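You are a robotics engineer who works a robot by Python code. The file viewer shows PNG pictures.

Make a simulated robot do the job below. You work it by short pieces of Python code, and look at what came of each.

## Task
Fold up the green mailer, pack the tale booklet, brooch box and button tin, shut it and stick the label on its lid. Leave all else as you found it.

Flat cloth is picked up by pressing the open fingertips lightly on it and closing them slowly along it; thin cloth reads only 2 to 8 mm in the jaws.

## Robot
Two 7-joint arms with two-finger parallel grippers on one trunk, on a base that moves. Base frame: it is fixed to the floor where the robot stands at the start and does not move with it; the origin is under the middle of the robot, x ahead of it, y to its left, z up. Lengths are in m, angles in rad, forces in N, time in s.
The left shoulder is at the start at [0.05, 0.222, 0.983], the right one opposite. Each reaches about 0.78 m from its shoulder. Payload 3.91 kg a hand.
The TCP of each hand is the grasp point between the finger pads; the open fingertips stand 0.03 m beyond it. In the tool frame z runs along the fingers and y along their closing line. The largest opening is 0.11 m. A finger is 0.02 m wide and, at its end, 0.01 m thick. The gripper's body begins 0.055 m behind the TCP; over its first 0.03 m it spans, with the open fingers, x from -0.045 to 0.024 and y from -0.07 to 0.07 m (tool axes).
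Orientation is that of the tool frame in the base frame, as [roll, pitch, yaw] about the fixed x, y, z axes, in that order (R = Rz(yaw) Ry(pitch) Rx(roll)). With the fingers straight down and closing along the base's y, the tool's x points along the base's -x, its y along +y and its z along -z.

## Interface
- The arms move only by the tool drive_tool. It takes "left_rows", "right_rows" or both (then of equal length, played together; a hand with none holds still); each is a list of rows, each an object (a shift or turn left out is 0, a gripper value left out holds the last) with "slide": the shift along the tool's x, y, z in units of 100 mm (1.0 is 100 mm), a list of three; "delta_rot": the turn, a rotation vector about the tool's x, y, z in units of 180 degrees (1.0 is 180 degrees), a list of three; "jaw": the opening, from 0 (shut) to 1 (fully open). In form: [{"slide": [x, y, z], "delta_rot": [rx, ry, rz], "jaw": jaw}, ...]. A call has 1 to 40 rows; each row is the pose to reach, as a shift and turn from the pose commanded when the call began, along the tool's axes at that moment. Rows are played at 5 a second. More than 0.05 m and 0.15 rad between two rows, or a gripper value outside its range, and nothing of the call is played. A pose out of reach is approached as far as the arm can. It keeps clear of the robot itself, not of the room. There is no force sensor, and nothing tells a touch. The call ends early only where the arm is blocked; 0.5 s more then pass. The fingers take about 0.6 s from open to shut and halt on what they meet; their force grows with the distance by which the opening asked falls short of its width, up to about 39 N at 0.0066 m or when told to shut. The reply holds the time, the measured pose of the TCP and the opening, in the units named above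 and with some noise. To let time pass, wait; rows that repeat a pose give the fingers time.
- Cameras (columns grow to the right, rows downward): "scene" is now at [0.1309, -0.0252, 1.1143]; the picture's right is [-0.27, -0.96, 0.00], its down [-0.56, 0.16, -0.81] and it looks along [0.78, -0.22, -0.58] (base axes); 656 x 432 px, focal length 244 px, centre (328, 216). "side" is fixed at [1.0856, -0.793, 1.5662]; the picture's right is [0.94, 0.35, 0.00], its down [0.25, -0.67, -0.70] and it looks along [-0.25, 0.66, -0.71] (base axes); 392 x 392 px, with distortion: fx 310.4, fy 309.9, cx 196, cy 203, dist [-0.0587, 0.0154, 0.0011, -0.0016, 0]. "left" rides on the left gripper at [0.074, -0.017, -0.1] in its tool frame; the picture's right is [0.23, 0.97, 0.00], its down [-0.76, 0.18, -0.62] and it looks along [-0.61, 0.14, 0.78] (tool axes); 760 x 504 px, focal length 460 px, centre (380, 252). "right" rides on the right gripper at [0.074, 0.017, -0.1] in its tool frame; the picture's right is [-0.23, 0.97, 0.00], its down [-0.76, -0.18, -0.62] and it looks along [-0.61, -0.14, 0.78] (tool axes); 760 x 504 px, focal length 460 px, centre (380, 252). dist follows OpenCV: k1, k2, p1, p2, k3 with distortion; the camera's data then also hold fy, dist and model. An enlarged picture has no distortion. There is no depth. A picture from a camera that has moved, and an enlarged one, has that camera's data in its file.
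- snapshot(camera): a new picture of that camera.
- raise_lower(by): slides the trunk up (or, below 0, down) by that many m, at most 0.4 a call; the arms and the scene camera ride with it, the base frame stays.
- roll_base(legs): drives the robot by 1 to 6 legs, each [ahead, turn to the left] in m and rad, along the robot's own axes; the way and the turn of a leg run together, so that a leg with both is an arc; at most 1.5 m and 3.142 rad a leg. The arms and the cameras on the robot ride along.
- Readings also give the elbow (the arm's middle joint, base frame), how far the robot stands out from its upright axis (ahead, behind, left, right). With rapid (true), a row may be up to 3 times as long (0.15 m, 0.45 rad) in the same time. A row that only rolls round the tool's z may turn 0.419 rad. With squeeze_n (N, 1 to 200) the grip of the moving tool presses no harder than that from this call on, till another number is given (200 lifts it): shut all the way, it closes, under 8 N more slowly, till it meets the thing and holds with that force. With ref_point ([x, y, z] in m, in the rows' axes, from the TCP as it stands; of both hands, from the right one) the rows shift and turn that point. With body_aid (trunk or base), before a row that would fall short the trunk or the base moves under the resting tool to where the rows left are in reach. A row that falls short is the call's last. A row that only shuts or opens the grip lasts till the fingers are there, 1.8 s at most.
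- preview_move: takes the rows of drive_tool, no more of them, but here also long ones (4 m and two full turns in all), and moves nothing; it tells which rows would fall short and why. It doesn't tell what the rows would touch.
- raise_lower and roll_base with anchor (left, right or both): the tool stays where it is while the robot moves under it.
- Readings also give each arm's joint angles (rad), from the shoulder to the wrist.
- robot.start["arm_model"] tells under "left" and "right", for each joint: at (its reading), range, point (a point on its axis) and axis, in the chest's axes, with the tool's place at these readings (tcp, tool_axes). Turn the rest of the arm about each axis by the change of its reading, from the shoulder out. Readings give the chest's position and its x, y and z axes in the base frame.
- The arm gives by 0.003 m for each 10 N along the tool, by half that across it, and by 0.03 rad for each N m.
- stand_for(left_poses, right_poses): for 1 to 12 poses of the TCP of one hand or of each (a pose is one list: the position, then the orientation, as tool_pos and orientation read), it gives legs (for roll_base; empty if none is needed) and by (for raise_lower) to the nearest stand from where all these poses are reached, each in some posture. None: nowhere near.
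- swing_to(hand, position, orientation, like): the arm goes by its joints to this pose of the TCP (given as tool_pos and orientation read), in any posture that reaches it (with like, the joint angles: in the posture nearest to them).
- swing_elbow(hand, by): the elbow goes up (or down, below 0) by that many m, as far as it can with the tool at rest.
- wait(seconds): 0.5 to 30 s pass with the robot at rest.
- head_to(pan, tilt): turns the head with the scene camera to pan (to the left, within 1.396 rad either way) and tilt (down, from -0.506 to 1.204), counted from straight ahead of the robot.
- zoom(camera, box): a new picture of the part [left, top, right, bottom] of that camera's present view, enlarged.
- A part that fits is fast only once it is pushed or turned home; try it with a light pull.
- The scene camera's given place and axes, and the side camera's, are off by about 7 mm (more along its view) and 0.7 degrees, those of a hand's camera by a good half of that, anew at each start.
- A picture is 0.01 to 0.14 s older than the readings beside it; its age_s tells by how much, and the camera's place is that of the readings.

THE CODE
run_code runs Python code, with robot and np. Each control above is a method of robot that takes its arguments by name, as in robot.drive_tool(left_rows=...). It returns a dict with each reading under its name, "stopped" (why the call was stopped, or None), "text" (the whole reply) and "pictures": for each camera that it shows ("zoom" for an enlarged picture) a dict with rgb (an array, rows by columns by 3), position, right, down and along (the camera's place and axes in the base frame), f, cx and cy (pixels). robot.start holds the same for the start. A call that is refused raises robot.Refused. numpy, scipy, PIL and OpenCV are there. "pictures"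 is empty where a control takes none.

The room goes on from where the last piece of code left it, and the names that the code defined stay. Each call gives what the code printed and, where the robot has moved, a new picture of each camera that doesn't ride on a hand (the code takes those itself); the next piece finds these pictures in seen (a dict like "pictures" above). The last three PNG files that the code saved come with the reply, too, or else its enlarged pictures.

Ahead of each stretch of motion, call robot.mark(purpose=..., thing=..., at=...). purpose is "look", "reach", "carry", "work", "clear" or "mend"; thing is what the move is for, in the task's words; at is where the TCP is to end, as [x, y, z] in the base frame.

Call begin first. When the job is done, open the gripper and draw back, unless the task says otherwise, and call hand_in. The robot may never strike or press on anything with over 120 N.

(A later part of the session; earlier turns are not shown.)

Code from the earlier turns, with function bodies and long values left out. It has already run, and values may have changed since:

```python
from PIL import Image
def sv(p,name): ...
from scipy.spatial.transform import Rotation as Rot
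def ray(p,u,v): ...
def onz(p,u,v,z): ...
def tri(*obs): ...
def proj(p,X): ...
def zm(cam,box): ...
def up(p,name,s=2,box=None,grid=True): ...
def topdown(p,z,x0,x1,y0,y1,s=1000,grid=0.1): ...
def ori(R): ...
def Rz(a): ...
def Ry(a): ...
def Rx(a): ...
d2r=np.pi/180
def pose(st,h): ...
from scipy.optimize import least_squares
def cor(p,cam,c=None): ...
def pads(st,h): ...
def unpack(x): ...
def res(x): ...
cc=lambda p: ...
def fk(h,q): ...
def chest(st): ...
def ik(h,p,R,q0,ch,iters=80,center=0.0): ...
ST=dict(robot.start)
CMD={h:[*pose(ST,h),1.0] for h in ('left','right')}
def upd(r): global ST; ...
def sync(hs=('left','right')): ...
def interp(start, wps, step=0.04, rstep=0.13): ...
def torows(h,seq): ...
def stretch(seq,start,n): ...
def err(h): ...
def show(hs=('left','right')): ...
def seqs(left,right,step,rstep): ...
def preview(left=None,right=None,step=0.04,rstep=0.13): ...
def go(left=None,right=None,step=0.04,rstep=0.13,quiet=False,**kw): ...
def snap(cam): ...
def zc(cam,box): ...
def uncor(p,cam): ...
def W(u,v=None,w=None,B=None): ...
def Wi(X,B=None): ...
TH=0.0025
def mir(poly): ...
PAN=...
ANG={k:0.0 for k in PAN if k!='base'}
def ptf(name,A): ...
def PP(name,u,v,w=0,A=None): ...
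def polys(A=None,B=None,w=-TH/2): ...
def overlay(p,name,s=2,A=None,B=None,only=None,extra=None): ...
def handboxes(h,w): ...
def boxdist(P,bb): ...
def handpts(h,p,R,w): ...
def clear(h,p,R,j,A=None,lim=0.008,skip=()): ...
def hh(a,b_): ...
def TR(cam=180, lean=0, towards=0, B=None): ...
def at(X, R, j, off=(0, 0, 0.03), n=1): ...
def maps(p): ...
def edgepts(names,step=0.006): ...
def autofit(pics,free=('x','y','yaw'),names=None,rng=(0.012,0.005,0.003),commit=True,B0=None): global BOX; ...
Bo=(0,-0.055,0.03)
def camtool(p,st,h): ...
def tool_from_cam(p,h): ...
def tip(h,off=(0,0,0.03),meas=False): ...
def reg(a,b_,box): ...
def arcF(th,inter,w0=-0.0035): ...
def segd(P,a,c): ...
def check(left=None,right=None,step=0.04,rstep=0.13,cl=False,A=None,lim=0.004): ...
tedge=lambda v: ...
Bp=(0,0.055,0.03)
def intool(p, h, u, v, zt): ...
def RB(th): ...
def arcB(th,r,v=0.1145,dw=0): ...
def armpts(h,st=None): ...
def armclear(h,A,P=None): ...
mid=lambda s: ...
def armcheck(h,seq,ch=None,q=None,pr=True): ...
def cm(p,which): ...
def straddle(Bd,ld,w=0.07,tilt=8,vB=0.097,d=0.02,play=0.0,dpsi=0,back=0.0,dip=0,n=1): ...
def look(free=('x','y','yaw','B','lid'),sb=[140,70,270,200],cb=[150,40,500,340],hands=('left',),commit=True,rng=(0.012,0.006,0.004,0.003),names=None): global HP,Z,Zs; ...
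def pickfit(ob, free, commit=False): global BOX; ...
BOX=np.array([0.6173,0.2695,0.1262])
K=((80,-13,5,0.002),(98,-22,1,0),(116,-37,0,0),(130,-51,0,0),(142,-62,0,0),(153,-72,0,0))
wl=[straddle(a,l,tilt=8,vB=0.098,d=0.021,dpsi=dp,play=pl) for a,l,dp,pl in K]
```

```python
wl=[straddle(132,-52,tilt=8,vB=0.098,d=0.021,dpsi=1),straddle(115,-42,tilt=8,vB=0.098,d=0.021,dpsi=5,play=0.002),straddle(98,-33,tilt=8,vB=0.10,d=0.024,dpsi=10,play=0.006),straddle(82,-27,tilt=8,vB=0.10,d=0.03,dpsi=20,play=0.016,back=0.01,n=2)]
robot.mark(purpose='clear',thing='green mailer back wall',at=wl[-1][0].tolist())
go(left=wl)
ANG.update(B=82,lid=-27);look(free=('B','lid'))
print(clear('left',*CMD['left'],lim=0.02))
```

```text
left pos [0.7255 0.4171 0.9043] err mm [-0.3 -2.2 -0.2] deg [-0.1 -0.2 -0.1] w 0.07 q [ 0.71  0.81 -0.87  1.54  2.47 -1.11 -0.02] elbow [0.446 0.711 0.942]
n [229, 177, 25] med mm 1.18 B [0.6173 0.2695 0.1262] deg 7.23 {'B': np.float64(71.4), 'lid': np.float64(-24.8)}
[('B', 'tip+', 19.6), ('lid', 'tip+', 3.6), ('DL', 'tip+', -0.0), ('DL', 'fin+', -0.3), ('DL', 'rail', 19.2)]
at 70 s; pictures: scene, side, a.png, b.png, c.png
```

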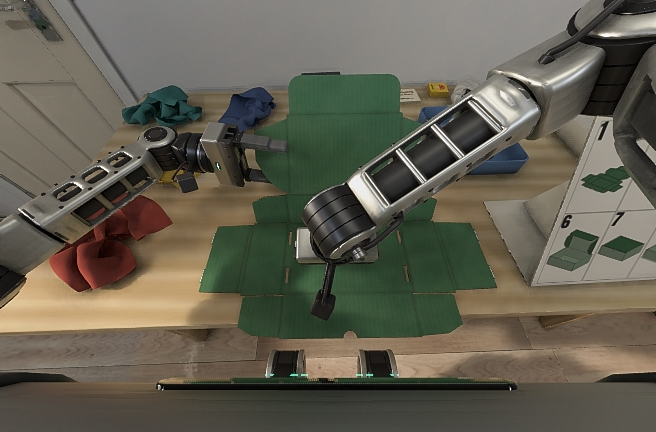

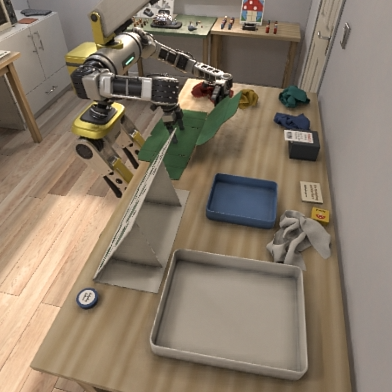

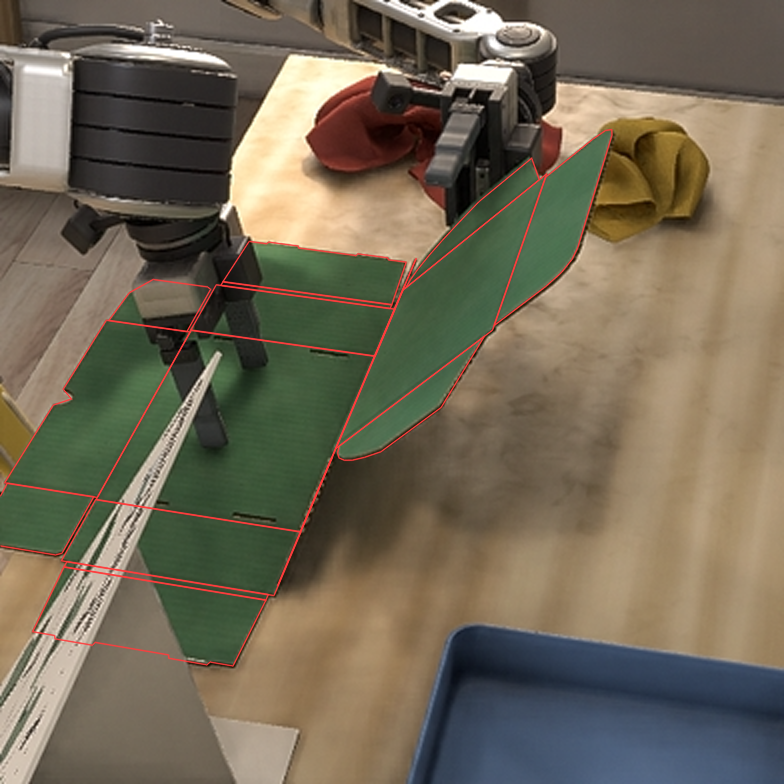

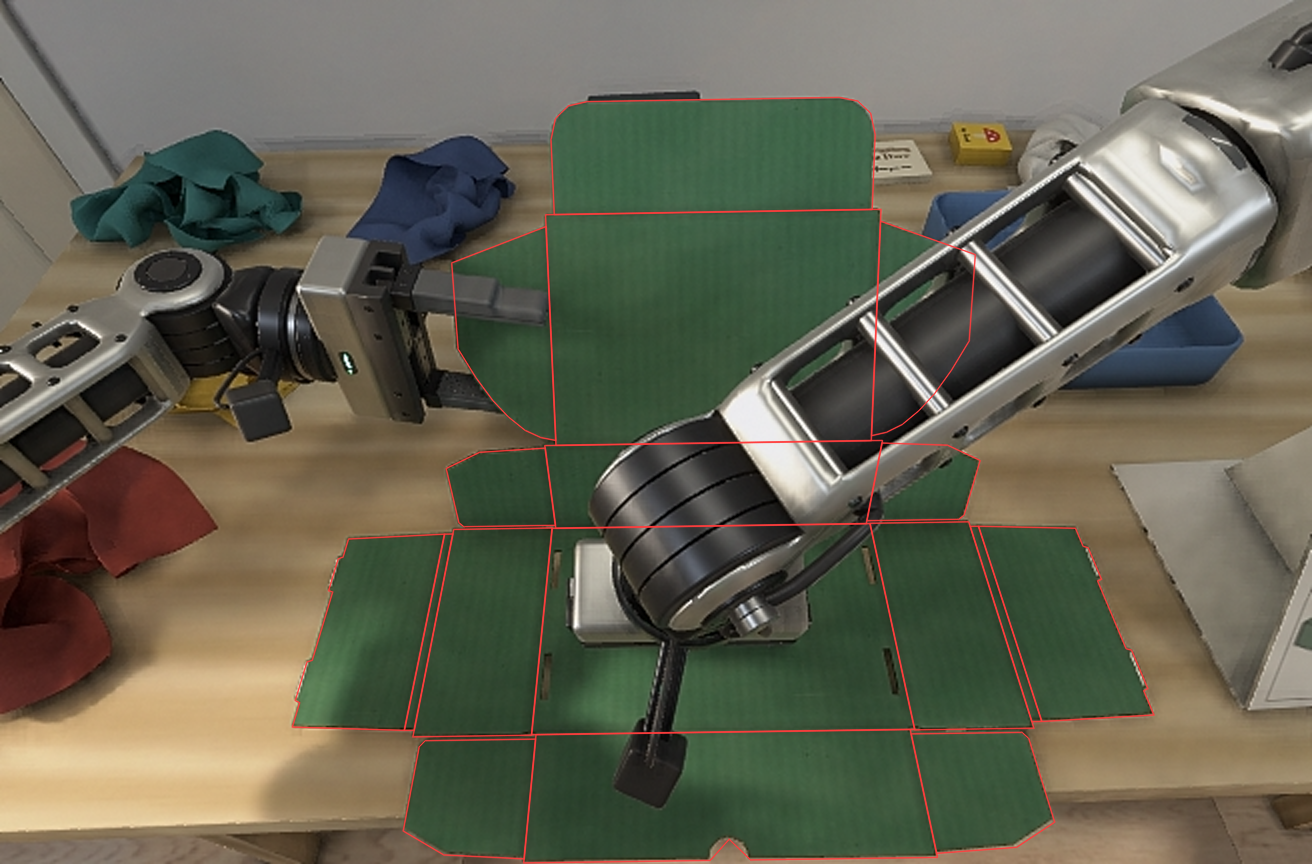

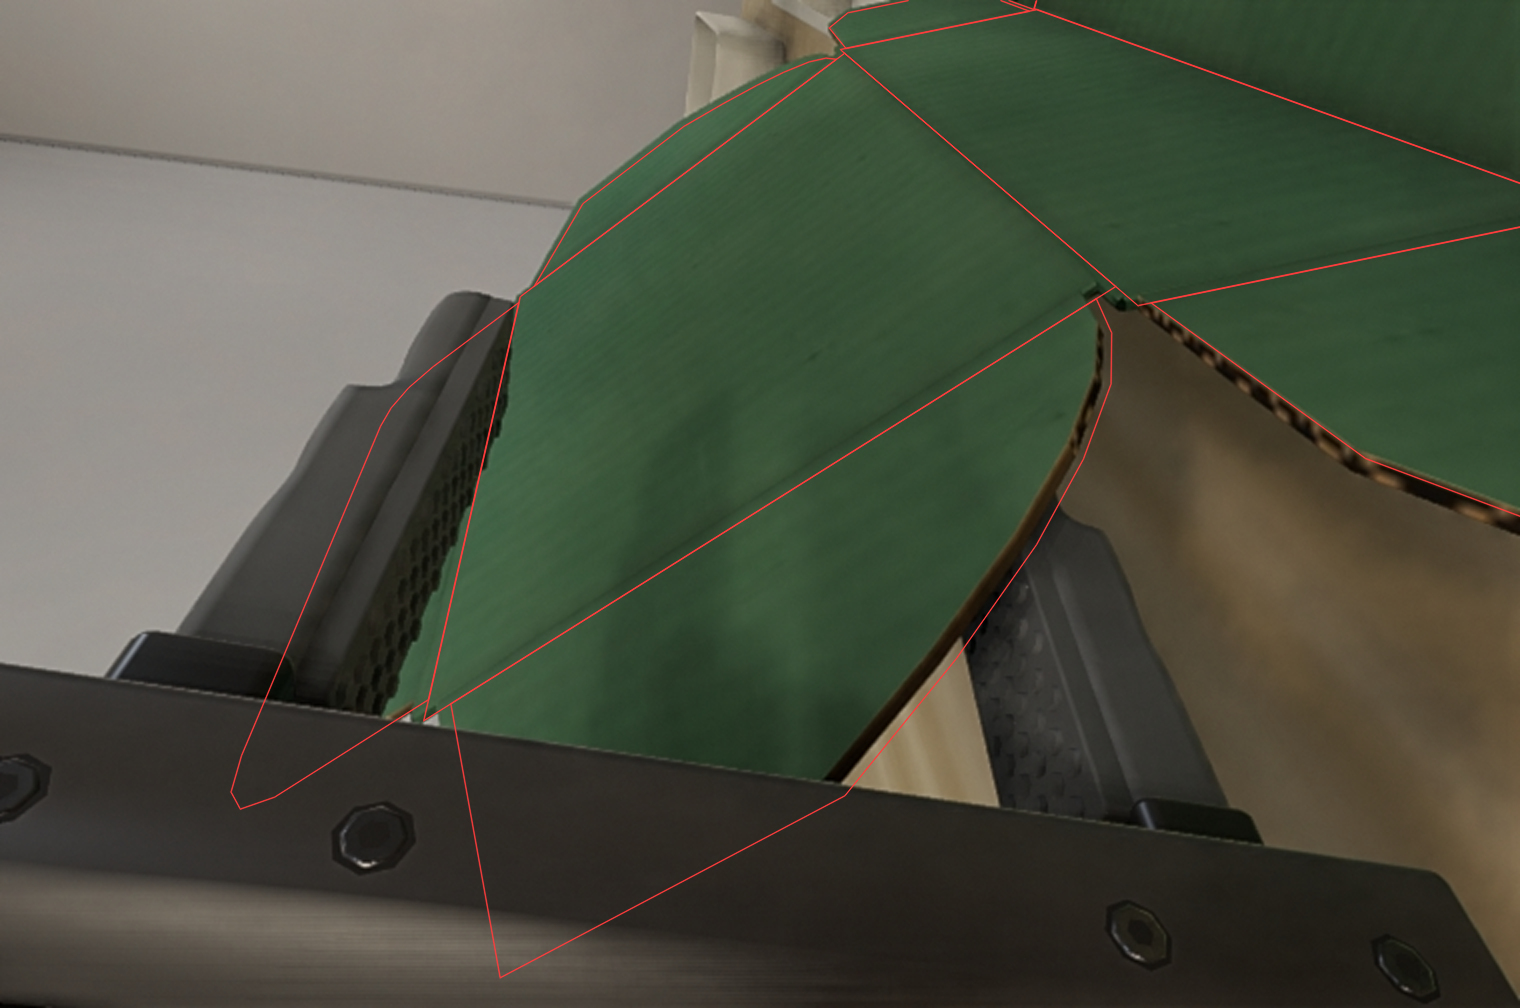

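```python
wl=[straddle(68,-26,tilt=10,vB=0.10,d=0.04,dpsi=25,play=0.012,back=0.035,dip=8,w=0.085,n=2),straddle(68,-26,tilt=14,vB=0.10,d=0.05,dpsi=25,play=0.012,back=0.085,dip=16,w=0.10,n=2)]
check(wl)
robot.mark(purpose='clear',thing='green mailer back wall',at=wl[-1][0].tolist())
go(left=wl)
ANG.update(B=64,lid=-27);look(free=('B','lid'),rng=(0.02,0.012,0.006,0.004,0.003))
```

```text
left ik err 0.0000 board: arm 0.603 hand 0.430  joint margin 0.41  things -0.002 q [ 0.95  0.92 -0.99  1.46  2.36 -1.18  0.4 ] elbow [0.457 0.732 0.993]
hand-hand (138.4, 'rail')
4 rows: every row is in reach
left pos [0.758  0.485  0.9259] err mm [-1.  -0.1  1.1] deg [ 0.1 -0.  -0.1] w 0.1 q [ 0.94  0.92 -0.96  1.47  2.35 -1.18  0.41] elbow [0.459 0.732 0.99 ]
n [225, 189, 47] med mm 0.82 B [0.6173 0.2695 0.1262] deg 7.23 {'B': np.float64(56.6), 'lid': np.float64(-25.5)}
at 71 s; pictures: scene, side, a.png, b.png, c.png
```

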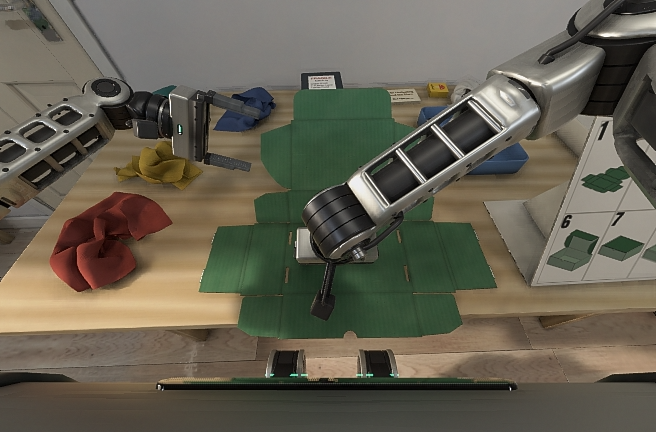

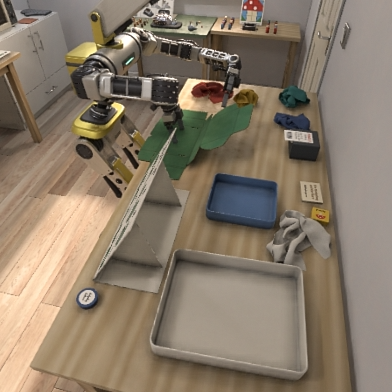

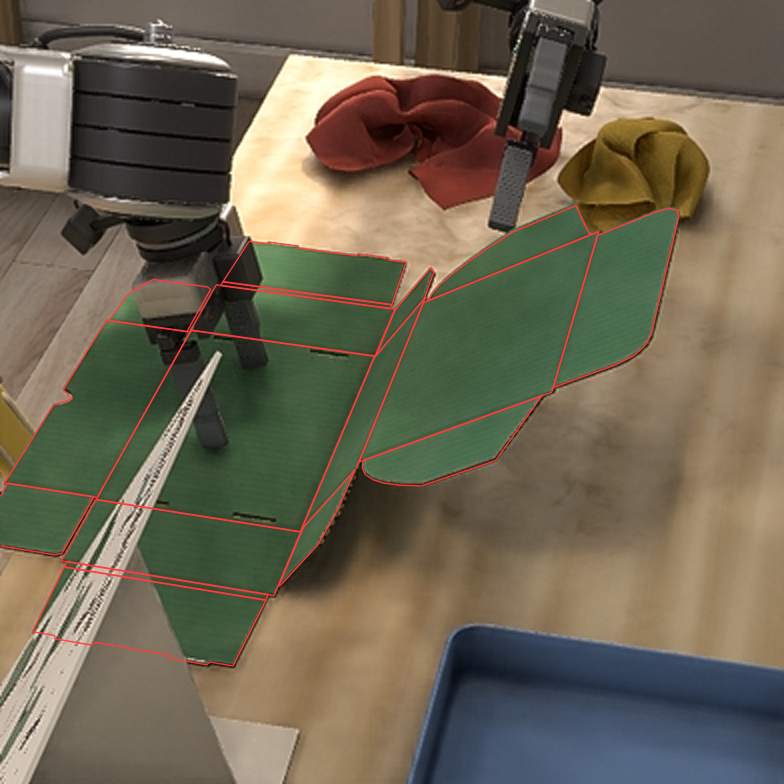

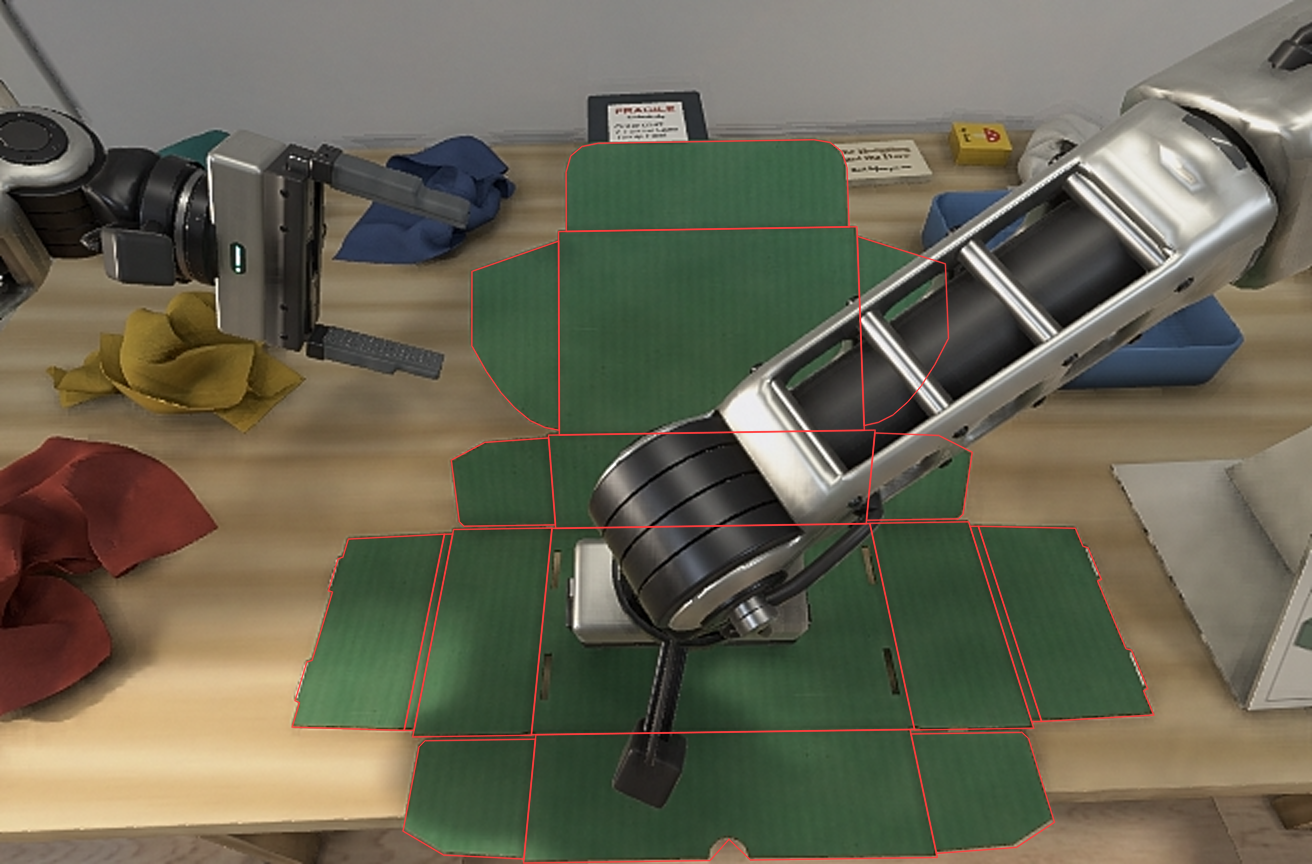

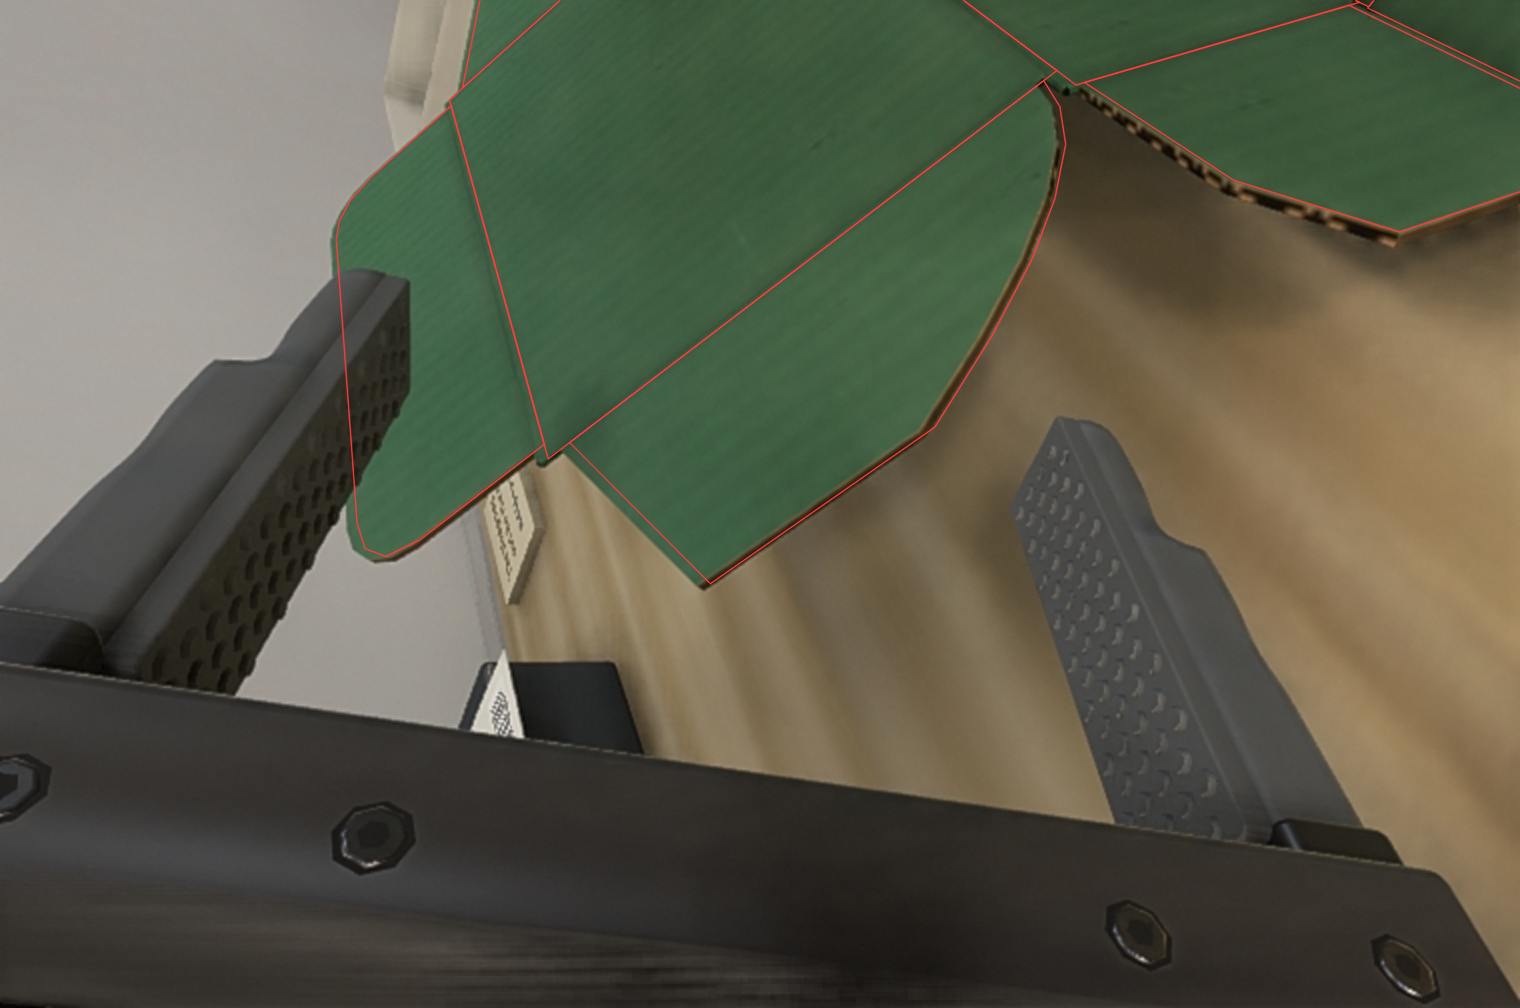

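```python
Za0=zc('side',[200,90,270,190])
upd(robot.wait(seconds=5))
Za1=zc('side',[200,90,270,190])
autofit([Za0],free=('B','lid'),commit=False,rng=(0.003,0.003));autofit([Za1],free=('B','lid'),commit=False,rng=(0.003,0.003))
print(np.abs(Za0['rgb'].astype(int)-Za1['rgb']).mean())
Image.fromarray(np.hstack([Za0['rgb'],Za1['rgb']])).save('a.png')
```

```text
n [158] med mm 0.47 B [0.6173 0.2695 0.1262] deg 7.23 {'B': np.float64(56.9), 'lid': np.float64(-25.9)}
n [157] med mm 0.47 B [0.6173 0.2695 0.1262] deg 7.23 {'B': np.float64(56.8), 'lid': np.float64(-25.8)}
0.9278143655421353
at 76 s; pictures: scene, side, a.png
```

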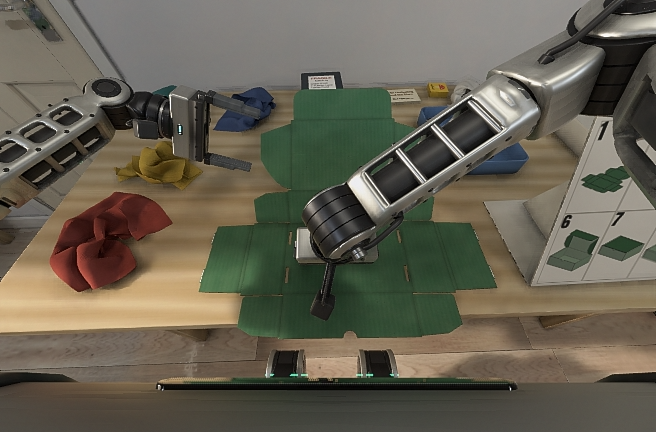

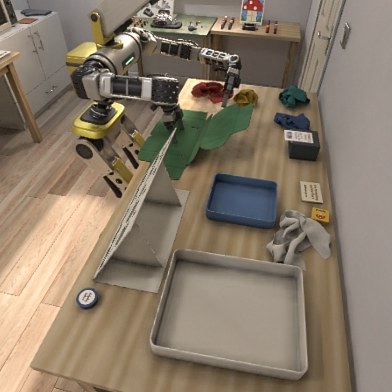

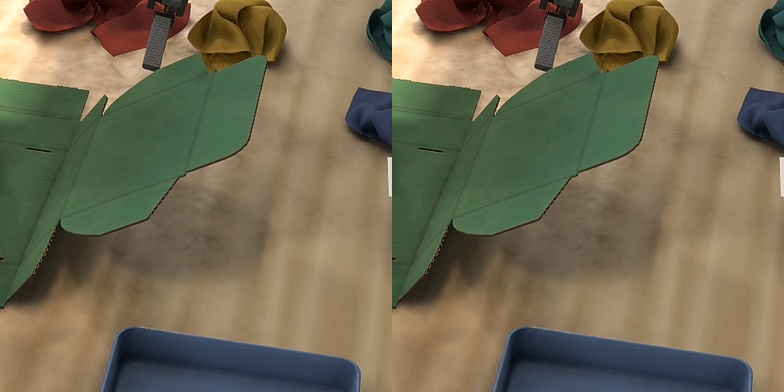

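```python
ANG.update(B=56.8,lid=-25.7)
def resync(hs=('left','right'),gain=1.0,rgain=None):
    for h in hs:
        p,R=pose(ST,h);t,R2=tool_from_cam(robot.snapshot(camera=h)['pictures'][h],h);pm=(p+t)/2
        rv=(Rot.from_matrix(R@CMD[h][1].T).as_rotvec()+Rot.from_matrix(R2@CMD[h][1].T).as_rotvec())/2
        print(h,'resync',((pm-CMD[h][0])*1000).round(1),np.degrees(rv).round(2))
        CMD[h][0]=CMD[h][0]+gain*(pm-CMD[h][0]);CMD[h][1]=Rot.from_rotvec(rv*(gain if rgain is None else rgain)).as_matrix()@CMD[h][1]
def roll(legs,**kw):
    a=np.array(ST['robot x, y, heading']);upd(robot.roll_base(legs=legs,**kw));c=np.array(ST['robot x, y, heading']);print('base',a,'->',c,ST['stopped'])
    for h in CMD:
        if kw.get('anchor') in (h,'both'): continue
        Rr=Rz(c[2]-a[2]);CMD[h][0]=Rr@(CMD[h][0]-[a[0],a[1],0])+[c[0],c[1],0];CMD[h][1]=Rr@CMD[h][1]
    resync(gain=0.6)
hd=ST['robot x, y, heading'][2];sh=0.06*np.array([np.cos(hd),np.sin(hd),0])
Rh=TR(180);Rl=TR(90,12,180)
wr=[(CMD['right'][0]+[0,0,0.025],None,None),at(W(0.0,-0.042,0.075)+sh*0.6,Rh,0.75,n=3),at(W(0.03,-0.042,0.10)+sh,Rh,0.75)]
wl=[at(W(0.10,0.22,0.13),Rot.from_matrix(np.stack([CMD['left'][1],Rl])).mean([0.65,0.35]).as_matrix(),1,Bo),at(W(-0.153,0.10,0.05)+sh,Rl,1,Bo)]
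check(wl,wr,cl=True,lim=0.01)
```

```text
left ik err 0.0000 board: arm 0.391 hand 0.373  joint margin 0.09  things 0.013 q [ 1.23  0.49 -1.45  2.43  1.13 -1.83  0.29] elbow [0.561 0.639 1.008]
right ik err 0.0002 board: arm 0.070 hand 0.206  joint margin 0.34  things 0.186 q [ 1.82  0.46 -1.85  1.82 -1.39  1.36 -1.85] elbow [ 0.65  -0.038  1.159]
hand-hand (57.2, 'cam')
right 0 [('base', 'tip+', -1.3), ('base', 'tip-', -1.2)]
right 1 [('base', 'tip+', 6.4), ('base', 'tip-', 6.3)]
18 rows: every row is in reach
at 76 s; pictures: scene, side
```

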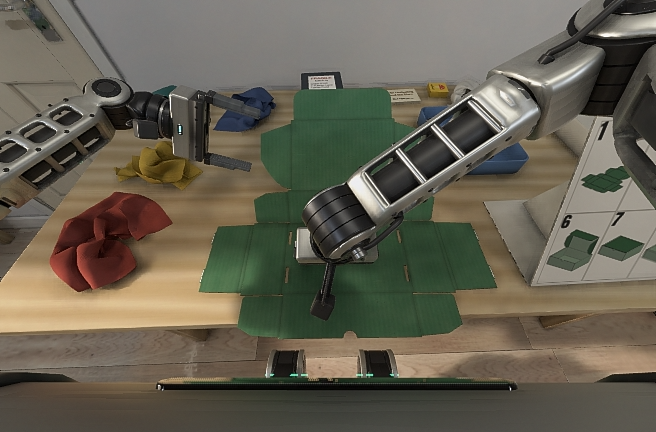

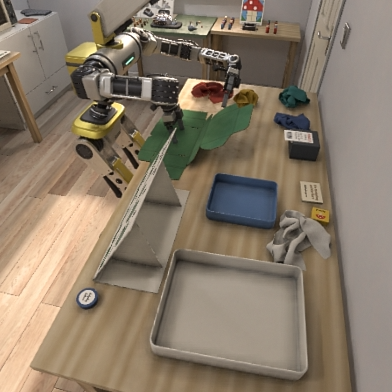

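```python
Rl=TR(90,8,180)
wr=[(CMD['right'][0]+[0,0,0.022],None,None),at(W(0.03,-0.042,0.015),Rh,0.75,n=4)]
wl=[at(W(0.10,0.22,0.13),Rot.from_matrix(np.stack([CMD['left'][1],Rl])).mean([0.65,0.35]).as_matrix(),1,Bo),at(W(-0.150,0.09,0.03)+sh,Rl,1,Bo)]
robot.mark(purpose='reach',thing='green mailer front wall',at=(wl[-1][0]-sh).tolist())
go(left=wl,right=wr)
roll([[-0.06,0]],anchor='right');show()
look(free=('x','y','yaw','B','lid'),cb=[170,60,500,330],hands=('left','right'))
```

```text
left pos [0.5668 0.3549 0.8502] err mm [ 0.1  1.7 -0.2] deg [-0.  -0.2 -0.1] w 0.1081 q [ 1.19  0.48 -1.48  2.35  1.12 -1.77  0.24] elbow [0.561 0.637 0.995]
right pos [0.6517 0.2305 0.8284] err mm [-0.6 -1.1  0.4] deg [-0.3 -0.  -0.3] w 0.0827 q [ 1.7   0.46 -1.98  2.02 -1.62  1.21 -1.6 ] elbow [ 0.656 -0.039  1.122]
base [0.2969 0.2623 0.116 ] -> [0.2363 0.2569 0.12  ] None
left resync [ 0.9  0.4 -1. ] [ 0.09 -0.22 -0.22]
right resync [ 0.7  0.2 -0.1] [-0.24 -0.05 -0.16]
left pos [0.5065 0.3498 0.8506] err mm [0.3 0.7 0.8] deg [ 0.  -0.1 -0. ] w 0.1081 q [ 1.19  0.48 -1.48  2.35  1.12 -1.78  0.24] elbow [0.5   0.63  0.994]
right pos [0.6517 0.231  0.8284] err mm [-1.1 -0.8  0.5] deg [-0.1 -0.  -0.2] w 0.0827 q [ 1.69  0.42 -1.97  1.79 -1.54  1.21 -1.81] elbow [ 0.602 -0.035  1.123]
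n [222, 171, 23, 11] med mm 0.62 B [0.6185 0.2713 0.1227] deg 7.03 {'B': np.float64(57.3), 'lid': np.float64(-26.7)}
at 83 s; pictures: scene, side, a.png, b.png, c.png
```

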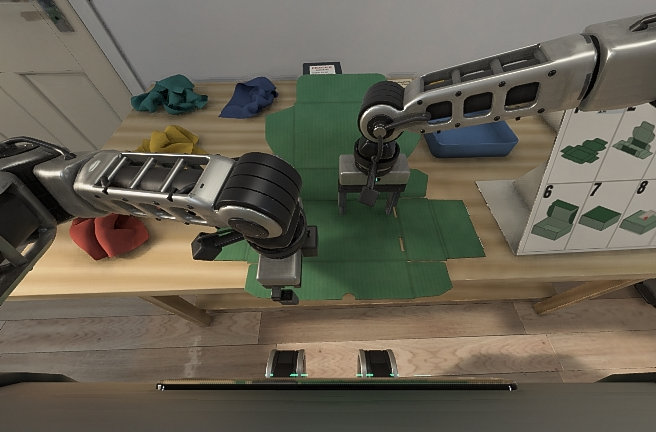

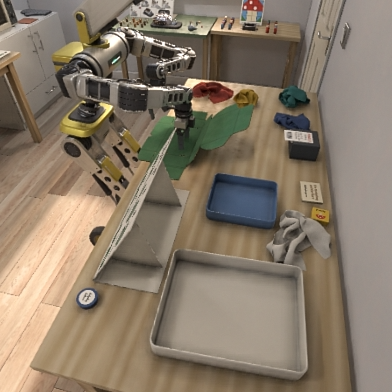

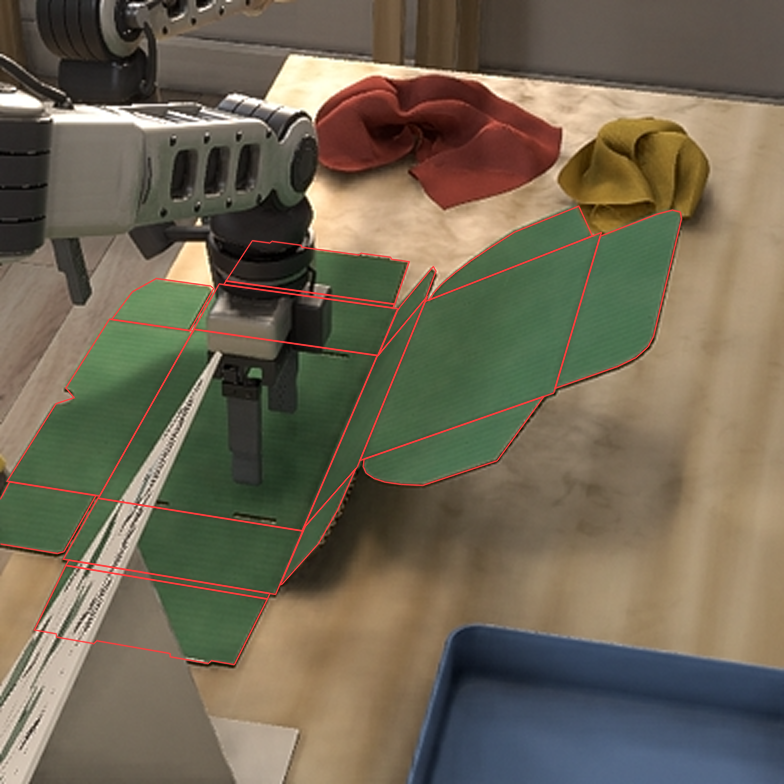

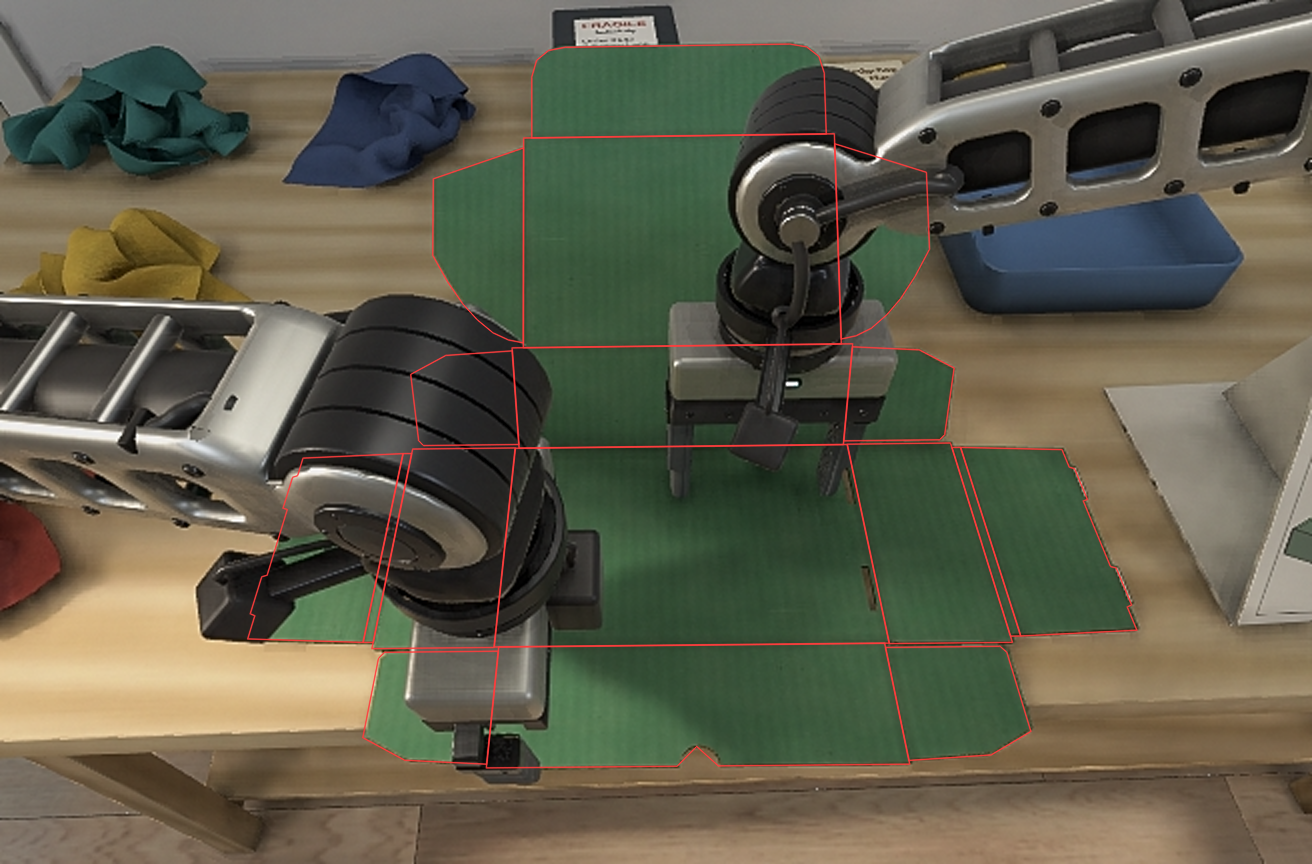

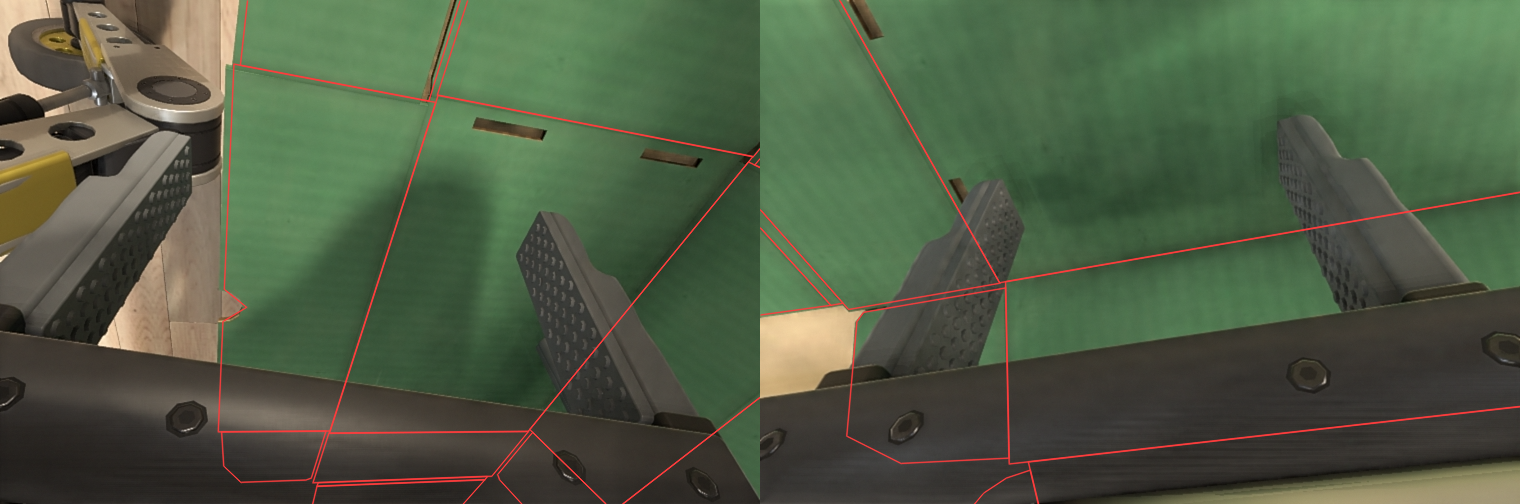

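```python
print(PAN)
look(free=(),hands=('left','right'))
```

```text
{'base': (None, None, None, [(-0.075, -0.1157), (-0.075, 0.1157), (0.075, 0.1157), (0.075, -0.1157)]), 'F': ('base', (-0.075, 0), (0, 1, 0), [(-0.075, -0.113), (-0.145, -0.113), (-0.145, -0.011), (-0.1345, 0), (-0.145, 0.011), (-0.145, 0.113), (-0.075, 0.113)]), 'B': ('base', (0.075, 0), (0, -1, 0), [(0.075, -0.113), (0.145, -0.113), (0.145, 0.113), (0.075, 0.113)]), 'lid': ('B', (0.145, 0), (0, -1, 0), [(0.145, -0.1055), (0.2905, -0.1055), (0.2905, 0.1055), (0.145, 0.1055)]), 'tuck': ('lid', (0.2905, 0), (0, -1, 0), [(0.2905, -0.1), (0.334, -0.1), (0.346, -0.0967), (0.353, -0.0885), (0.3552, -0.077), (0.3552, 0.077), (0.353, 0.0885), (0.346, 0.0967), (0.334, 0.1), (0.2905, 0.1)]), 'eFL': ('F', (0, 0.113), (1, 0, 0), [(-0.0777, 0.113), (-0.0777, 0.1796), (-0.0814, 0.1825), (-0.128, 0.1825), (-0.1405, 0.1575), (-0.143, 0.113)]), 'eBL': ('B', (0, 0.113), (1, 0, 0), [(0.0777, 0.113), (0.0777, 0.1796), (0.0814, 0.1825), (0.128, 0.1825), (0.1405, 0.1575), (0.143, 0.113)]), 'SL': ('base', (0, 0.1157), (1, 0, 0), [(-0.0753, 0.1157), (-0.0753, 0.1875), (0.0753, 0.1875), (0.0753, 0.1157)]), 'brL': ('SL', (0, 0.1875), (1, 0, 0), [(-0.0713, 0.1875), (-0.0713, 0.1935), (0.0713, 0.1935), (0.0713, 0.1875)]), 'IL': ('brL', (0, 0.1935), (1, 0, 0), [(-0.0713, 0.1935), (-0.0683, 0.2626), (-0.053, 0.2626), (-0.0517, 0.2657), (-0.026, 0.2657), (-0.025, 0.2626), (0.025, 0.2626), (0.026, 0.2657), (0.0517, 0.2657), (0.053, 0.2626), (0.0683, 0.2626), (0.0713, 0.1935)]), 'DL': ('lid', (0, 0.1055), (1, 0, 0), [(0.1483, 0.1055), (0.1504, 0.1154), (0.1554, 0.1257), (0.1645, 0.1364), (0.1754, 0.146), (0.1905, 0.1562), (0.209, 0.1665), (0.2625, 0.1667), (0.2835, 0.1055)]), 'eFR': ('F', (0, -0.113), (-1, 0, 0), [(-0.0777, -0.113),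 (-0.0777, -0.1796), (-0.0814, -0.1825), (-0.128, -0.1825), (-0.1405, -0.1575), (-0.143, -0.113)]), 'eBR': ('B', (0, -0.113), (-1, 0, 0), [(0.0777, -0.113), (0.0777, -0.1796), (0.0814, -0.1825), (0.128, -0.1825), (0.1405, -0.1575), (0.143, -0.113)]), 'SR': ('base', (0, -0.1157), (-1, 0, 0), [(-0.0753, -0.1157), (-0.0753, -0.1875), (0.0753, -0.1875), (0.0753, -0.1157)]), 'brR': ('SR', (0, -0.1875), (-1, 0, 0), [(-0.0713, -0.1875), (-0.0713, -0.1935), (0.0713, -0.1935), (0.0713, -0.1875)]), 'IR': ('brR', (0, -0.1935), (-1, 0, 0), [(-0.0713, -0.1935), (-0.0683, -0.2626), (-0.053, -0.2626), (-0.0517, -0.2657), (-0.026, -0.2657), (-0.025, -0.2626), (0.025, -0.2626), (0.026, -0.2657), (0.0517, -0.2657), (0.053, -0.2626), (0.0683, -0.2626), (0.0713, -0.1935)]), 'DR': ('lid', (0, -0.1055), (-1, 0, 0), [(0.1483, -0.1055), (0.1504, -0.1154), (0.1554, -0.1257), (0.1645, -0.1364), (0.1754, -0.146), (0.1905, -0.1562), (0.209, -0.1665), (0.2625, -0.1667), (0.2835, -0.1055)])}
at 83 s; pictures: a.png, b.png, c.png
```

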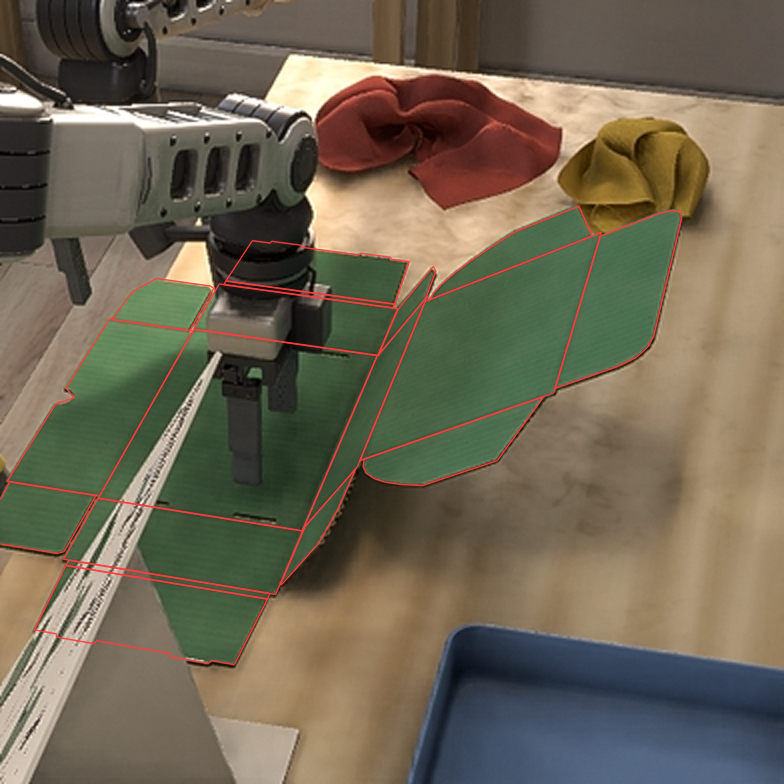

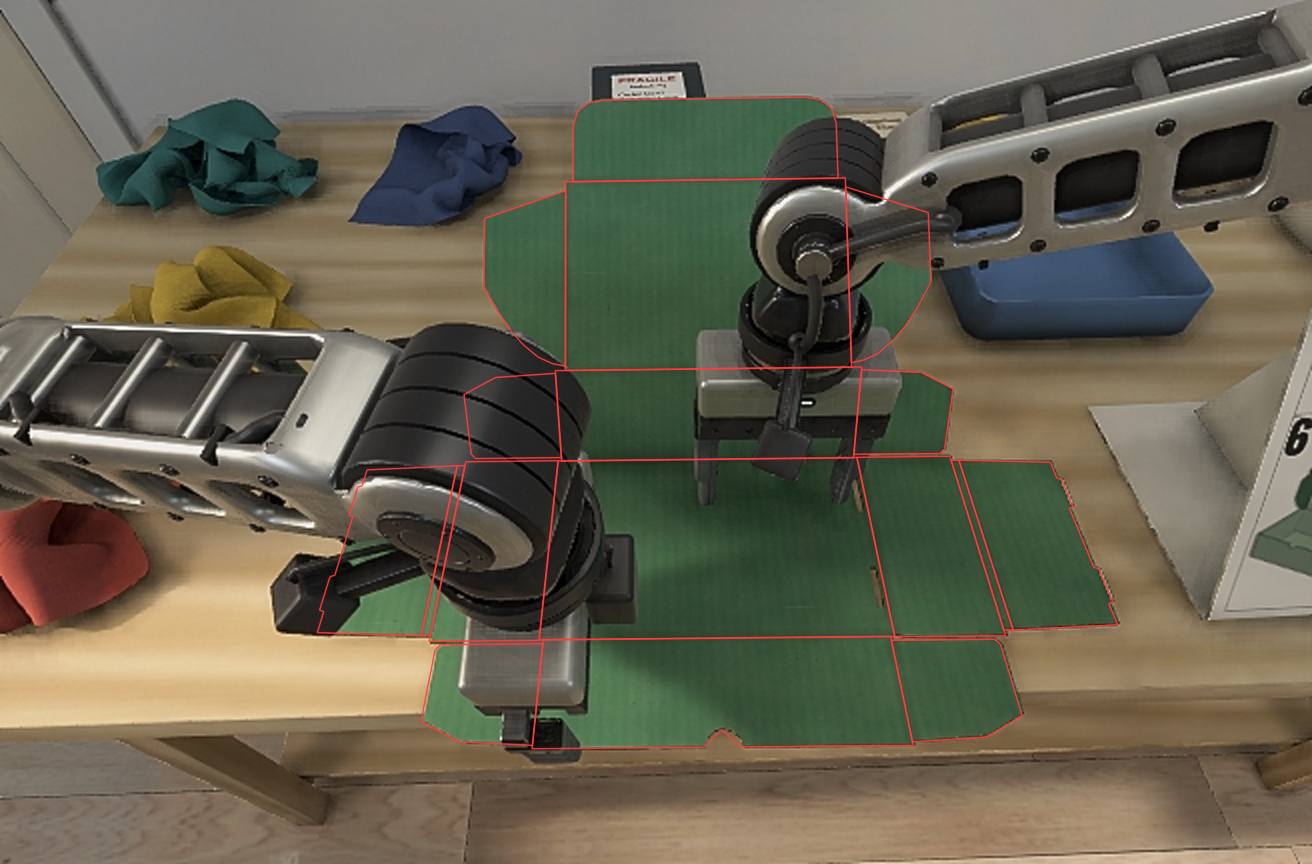

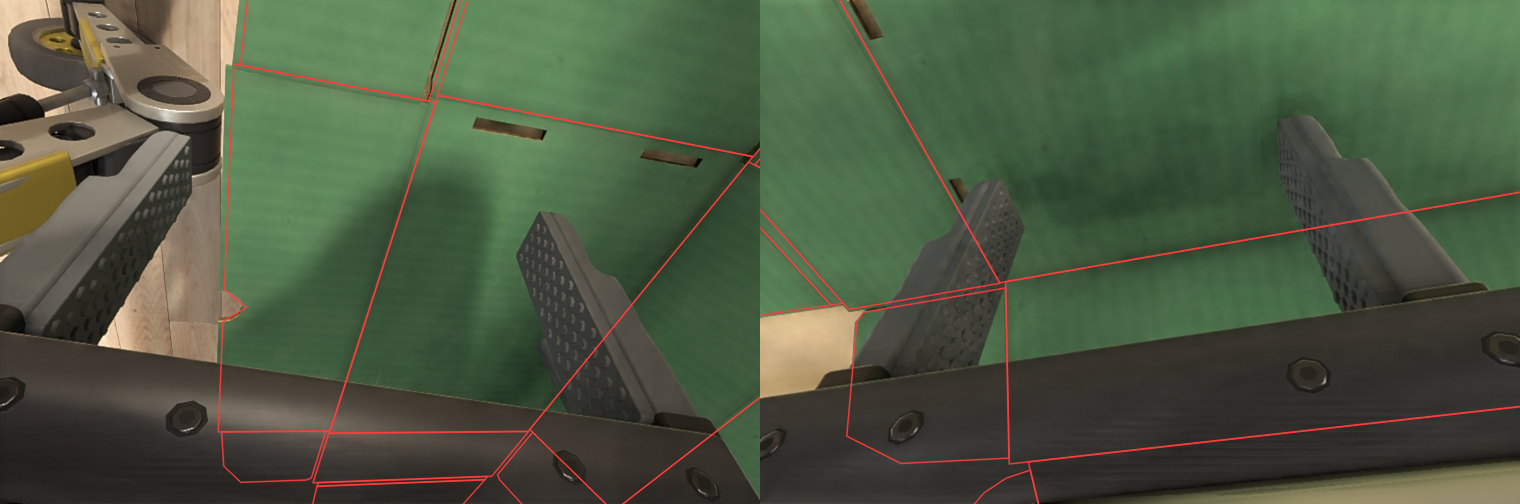

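```python
Rh=TR(180)
def Rl_(lean): return TR(90,lean,180)
vv=0.085
L1=[at(W(-0.151,vv,-0.013),Rl_(10),1,Bo,2)]
R1=[at(W(0.03,-0.042,-0.0105),Rh,0.75,n=2)]
print(tip('left',Bo),tip('right'))
check(L1,R1,cl=True)
print(Wi(L1[0][0]+L1[0][1]@np.array(Bp)))
```

```text
[-0.1521  0.0907  0.0293] [ 0.0292 -0.0435  0.0149]
left ik err 0.0000 board: arm 0.385 hand 0.365  joint margin 0.18  things 0.063 q [ 1.12  0.47 -1.59  2.31  0.95 -1.71  0.23] elbow [0.494 0.627 0.976]
right ik err 0.0000 board: arm 0.089 hand 0.210  joint margin 0.57  things 0.247 q [ 1.64  0.4  -2.    1.76 -1.58  1.16 -1.81] elbow [ 0.603 -0.027  1.107]
hand-hand (41.1, 'cam')
right 0 [('base', 'tip+', 2.2), ('base', 'tip-', 2.3)]
right 1 [('base', 'tip+', -6.3), ('base', 'tip-', -4.3)]
2 rows: every row is in reach
[-0.0427  0.085   0.0061]
at 83 s; pictures: scene, side
```

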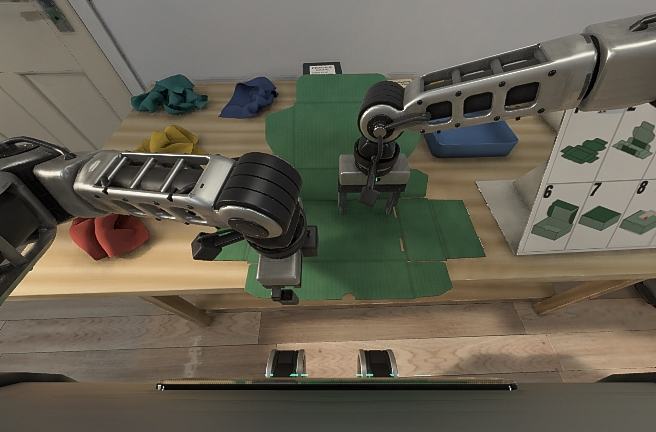

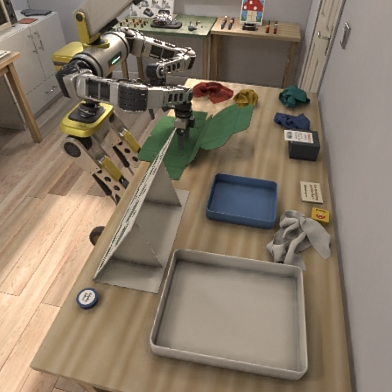

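```python
Bc=(0,-0.055,0.018)
def arcF(th,dl,lean): return at(W(-0.076-0.07*np.cos(th*d2r)+dl,vv,-0.00125+0.07*np.sin(th*d2r)),Rl_(lean),1,Bc)
L=[at(W(-0.152,vv,-0.002),Rl_(10),1,Bc,2),arcF(0,0.003,10),arcF(8,0.004,10),arcF(20,0.004,10),arcF(35,0.004,9),arcF(50,0.003,8)]
R=[at(W(0.03,-0.042,-0.0105),Rh,0.75,n=2)]+[None]*5
robot.mark(purpose='work',thing='green mailer (front wall)',at=L[-1][0].tolist())
go(L,R)
look(free=('x','y','yaw','F'),hands=('left',),commit=False) if False else None
ANG['F']=52
look(free=('F',),hands=('left',),commit=True)
```

```text
Traceback (most recent call last):
  File "code73", line 7, in <module>
    go(L,R)
    ~~^^^^^
  File "code13", line 68, in go
    S,n=seqs(left,right,step,rstep)
        ~~~~^^^^^^^^^^^^^^^^^^^^^^^
  File "code13", line 61, in seqs
    S={h:interp(CMD[h],w,step,rstep) for h,w in (('left',left),('right',right)) if w}
         ~~~~~~^^^^^^^^^^^^^^^^^^^^^
  File "code13", line 38, in interp
    p,R,j=w[:3];p=p0 if p is None else np.array(p,float);R=R0_ if R is None else R;j=j0 if j is None else j
          ~^^^^
TypeError: 'NoneType' object is not subscriptable
at 83 s; pictures: none, as the robot has not moved
```

```python
HOLD=lambda n=1:(None,None,None,n)
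S_,n_=seqs(L,None,0.04,0.13);print(n_)
R=[at(W(0.03,-0.042,-0.0105),Rh,0.75,n=2),HOLD(n_-2)]
go(L,R)
ANG['F']=52
look(free=('F',),hands=('left',),commit=True)
```

```text
7
left pos [0.5408 0.3479 0.8585] err mm [-1.7  0.3 -2.4] deg [ 0.3  0.5 -0.5] w 0.1086 q [ 1.23  0.48 -1.44  2.23  1.18 -1.76  0.12] elbow [0.507 0.627 1.005]
right pos [0.6526 0.2341 0.8133] err mm [-0.8  0.8 10.8] deg [ 0.  -0.4 -0.5] w 0.0826 q [ 1.66  0.41 -1.98  1.77 -1.57  1.18 -1.8 ] elbow [ 0.601 -0.029  1.11 ]
n [163, 162, 13] med mm 1.43 B [0.6185 0.2713 0.1227] deg 7.03 {'F': np.float64(51.6)}
at 85 s; pictures: scene, side, a.png, b.png, c.png
```

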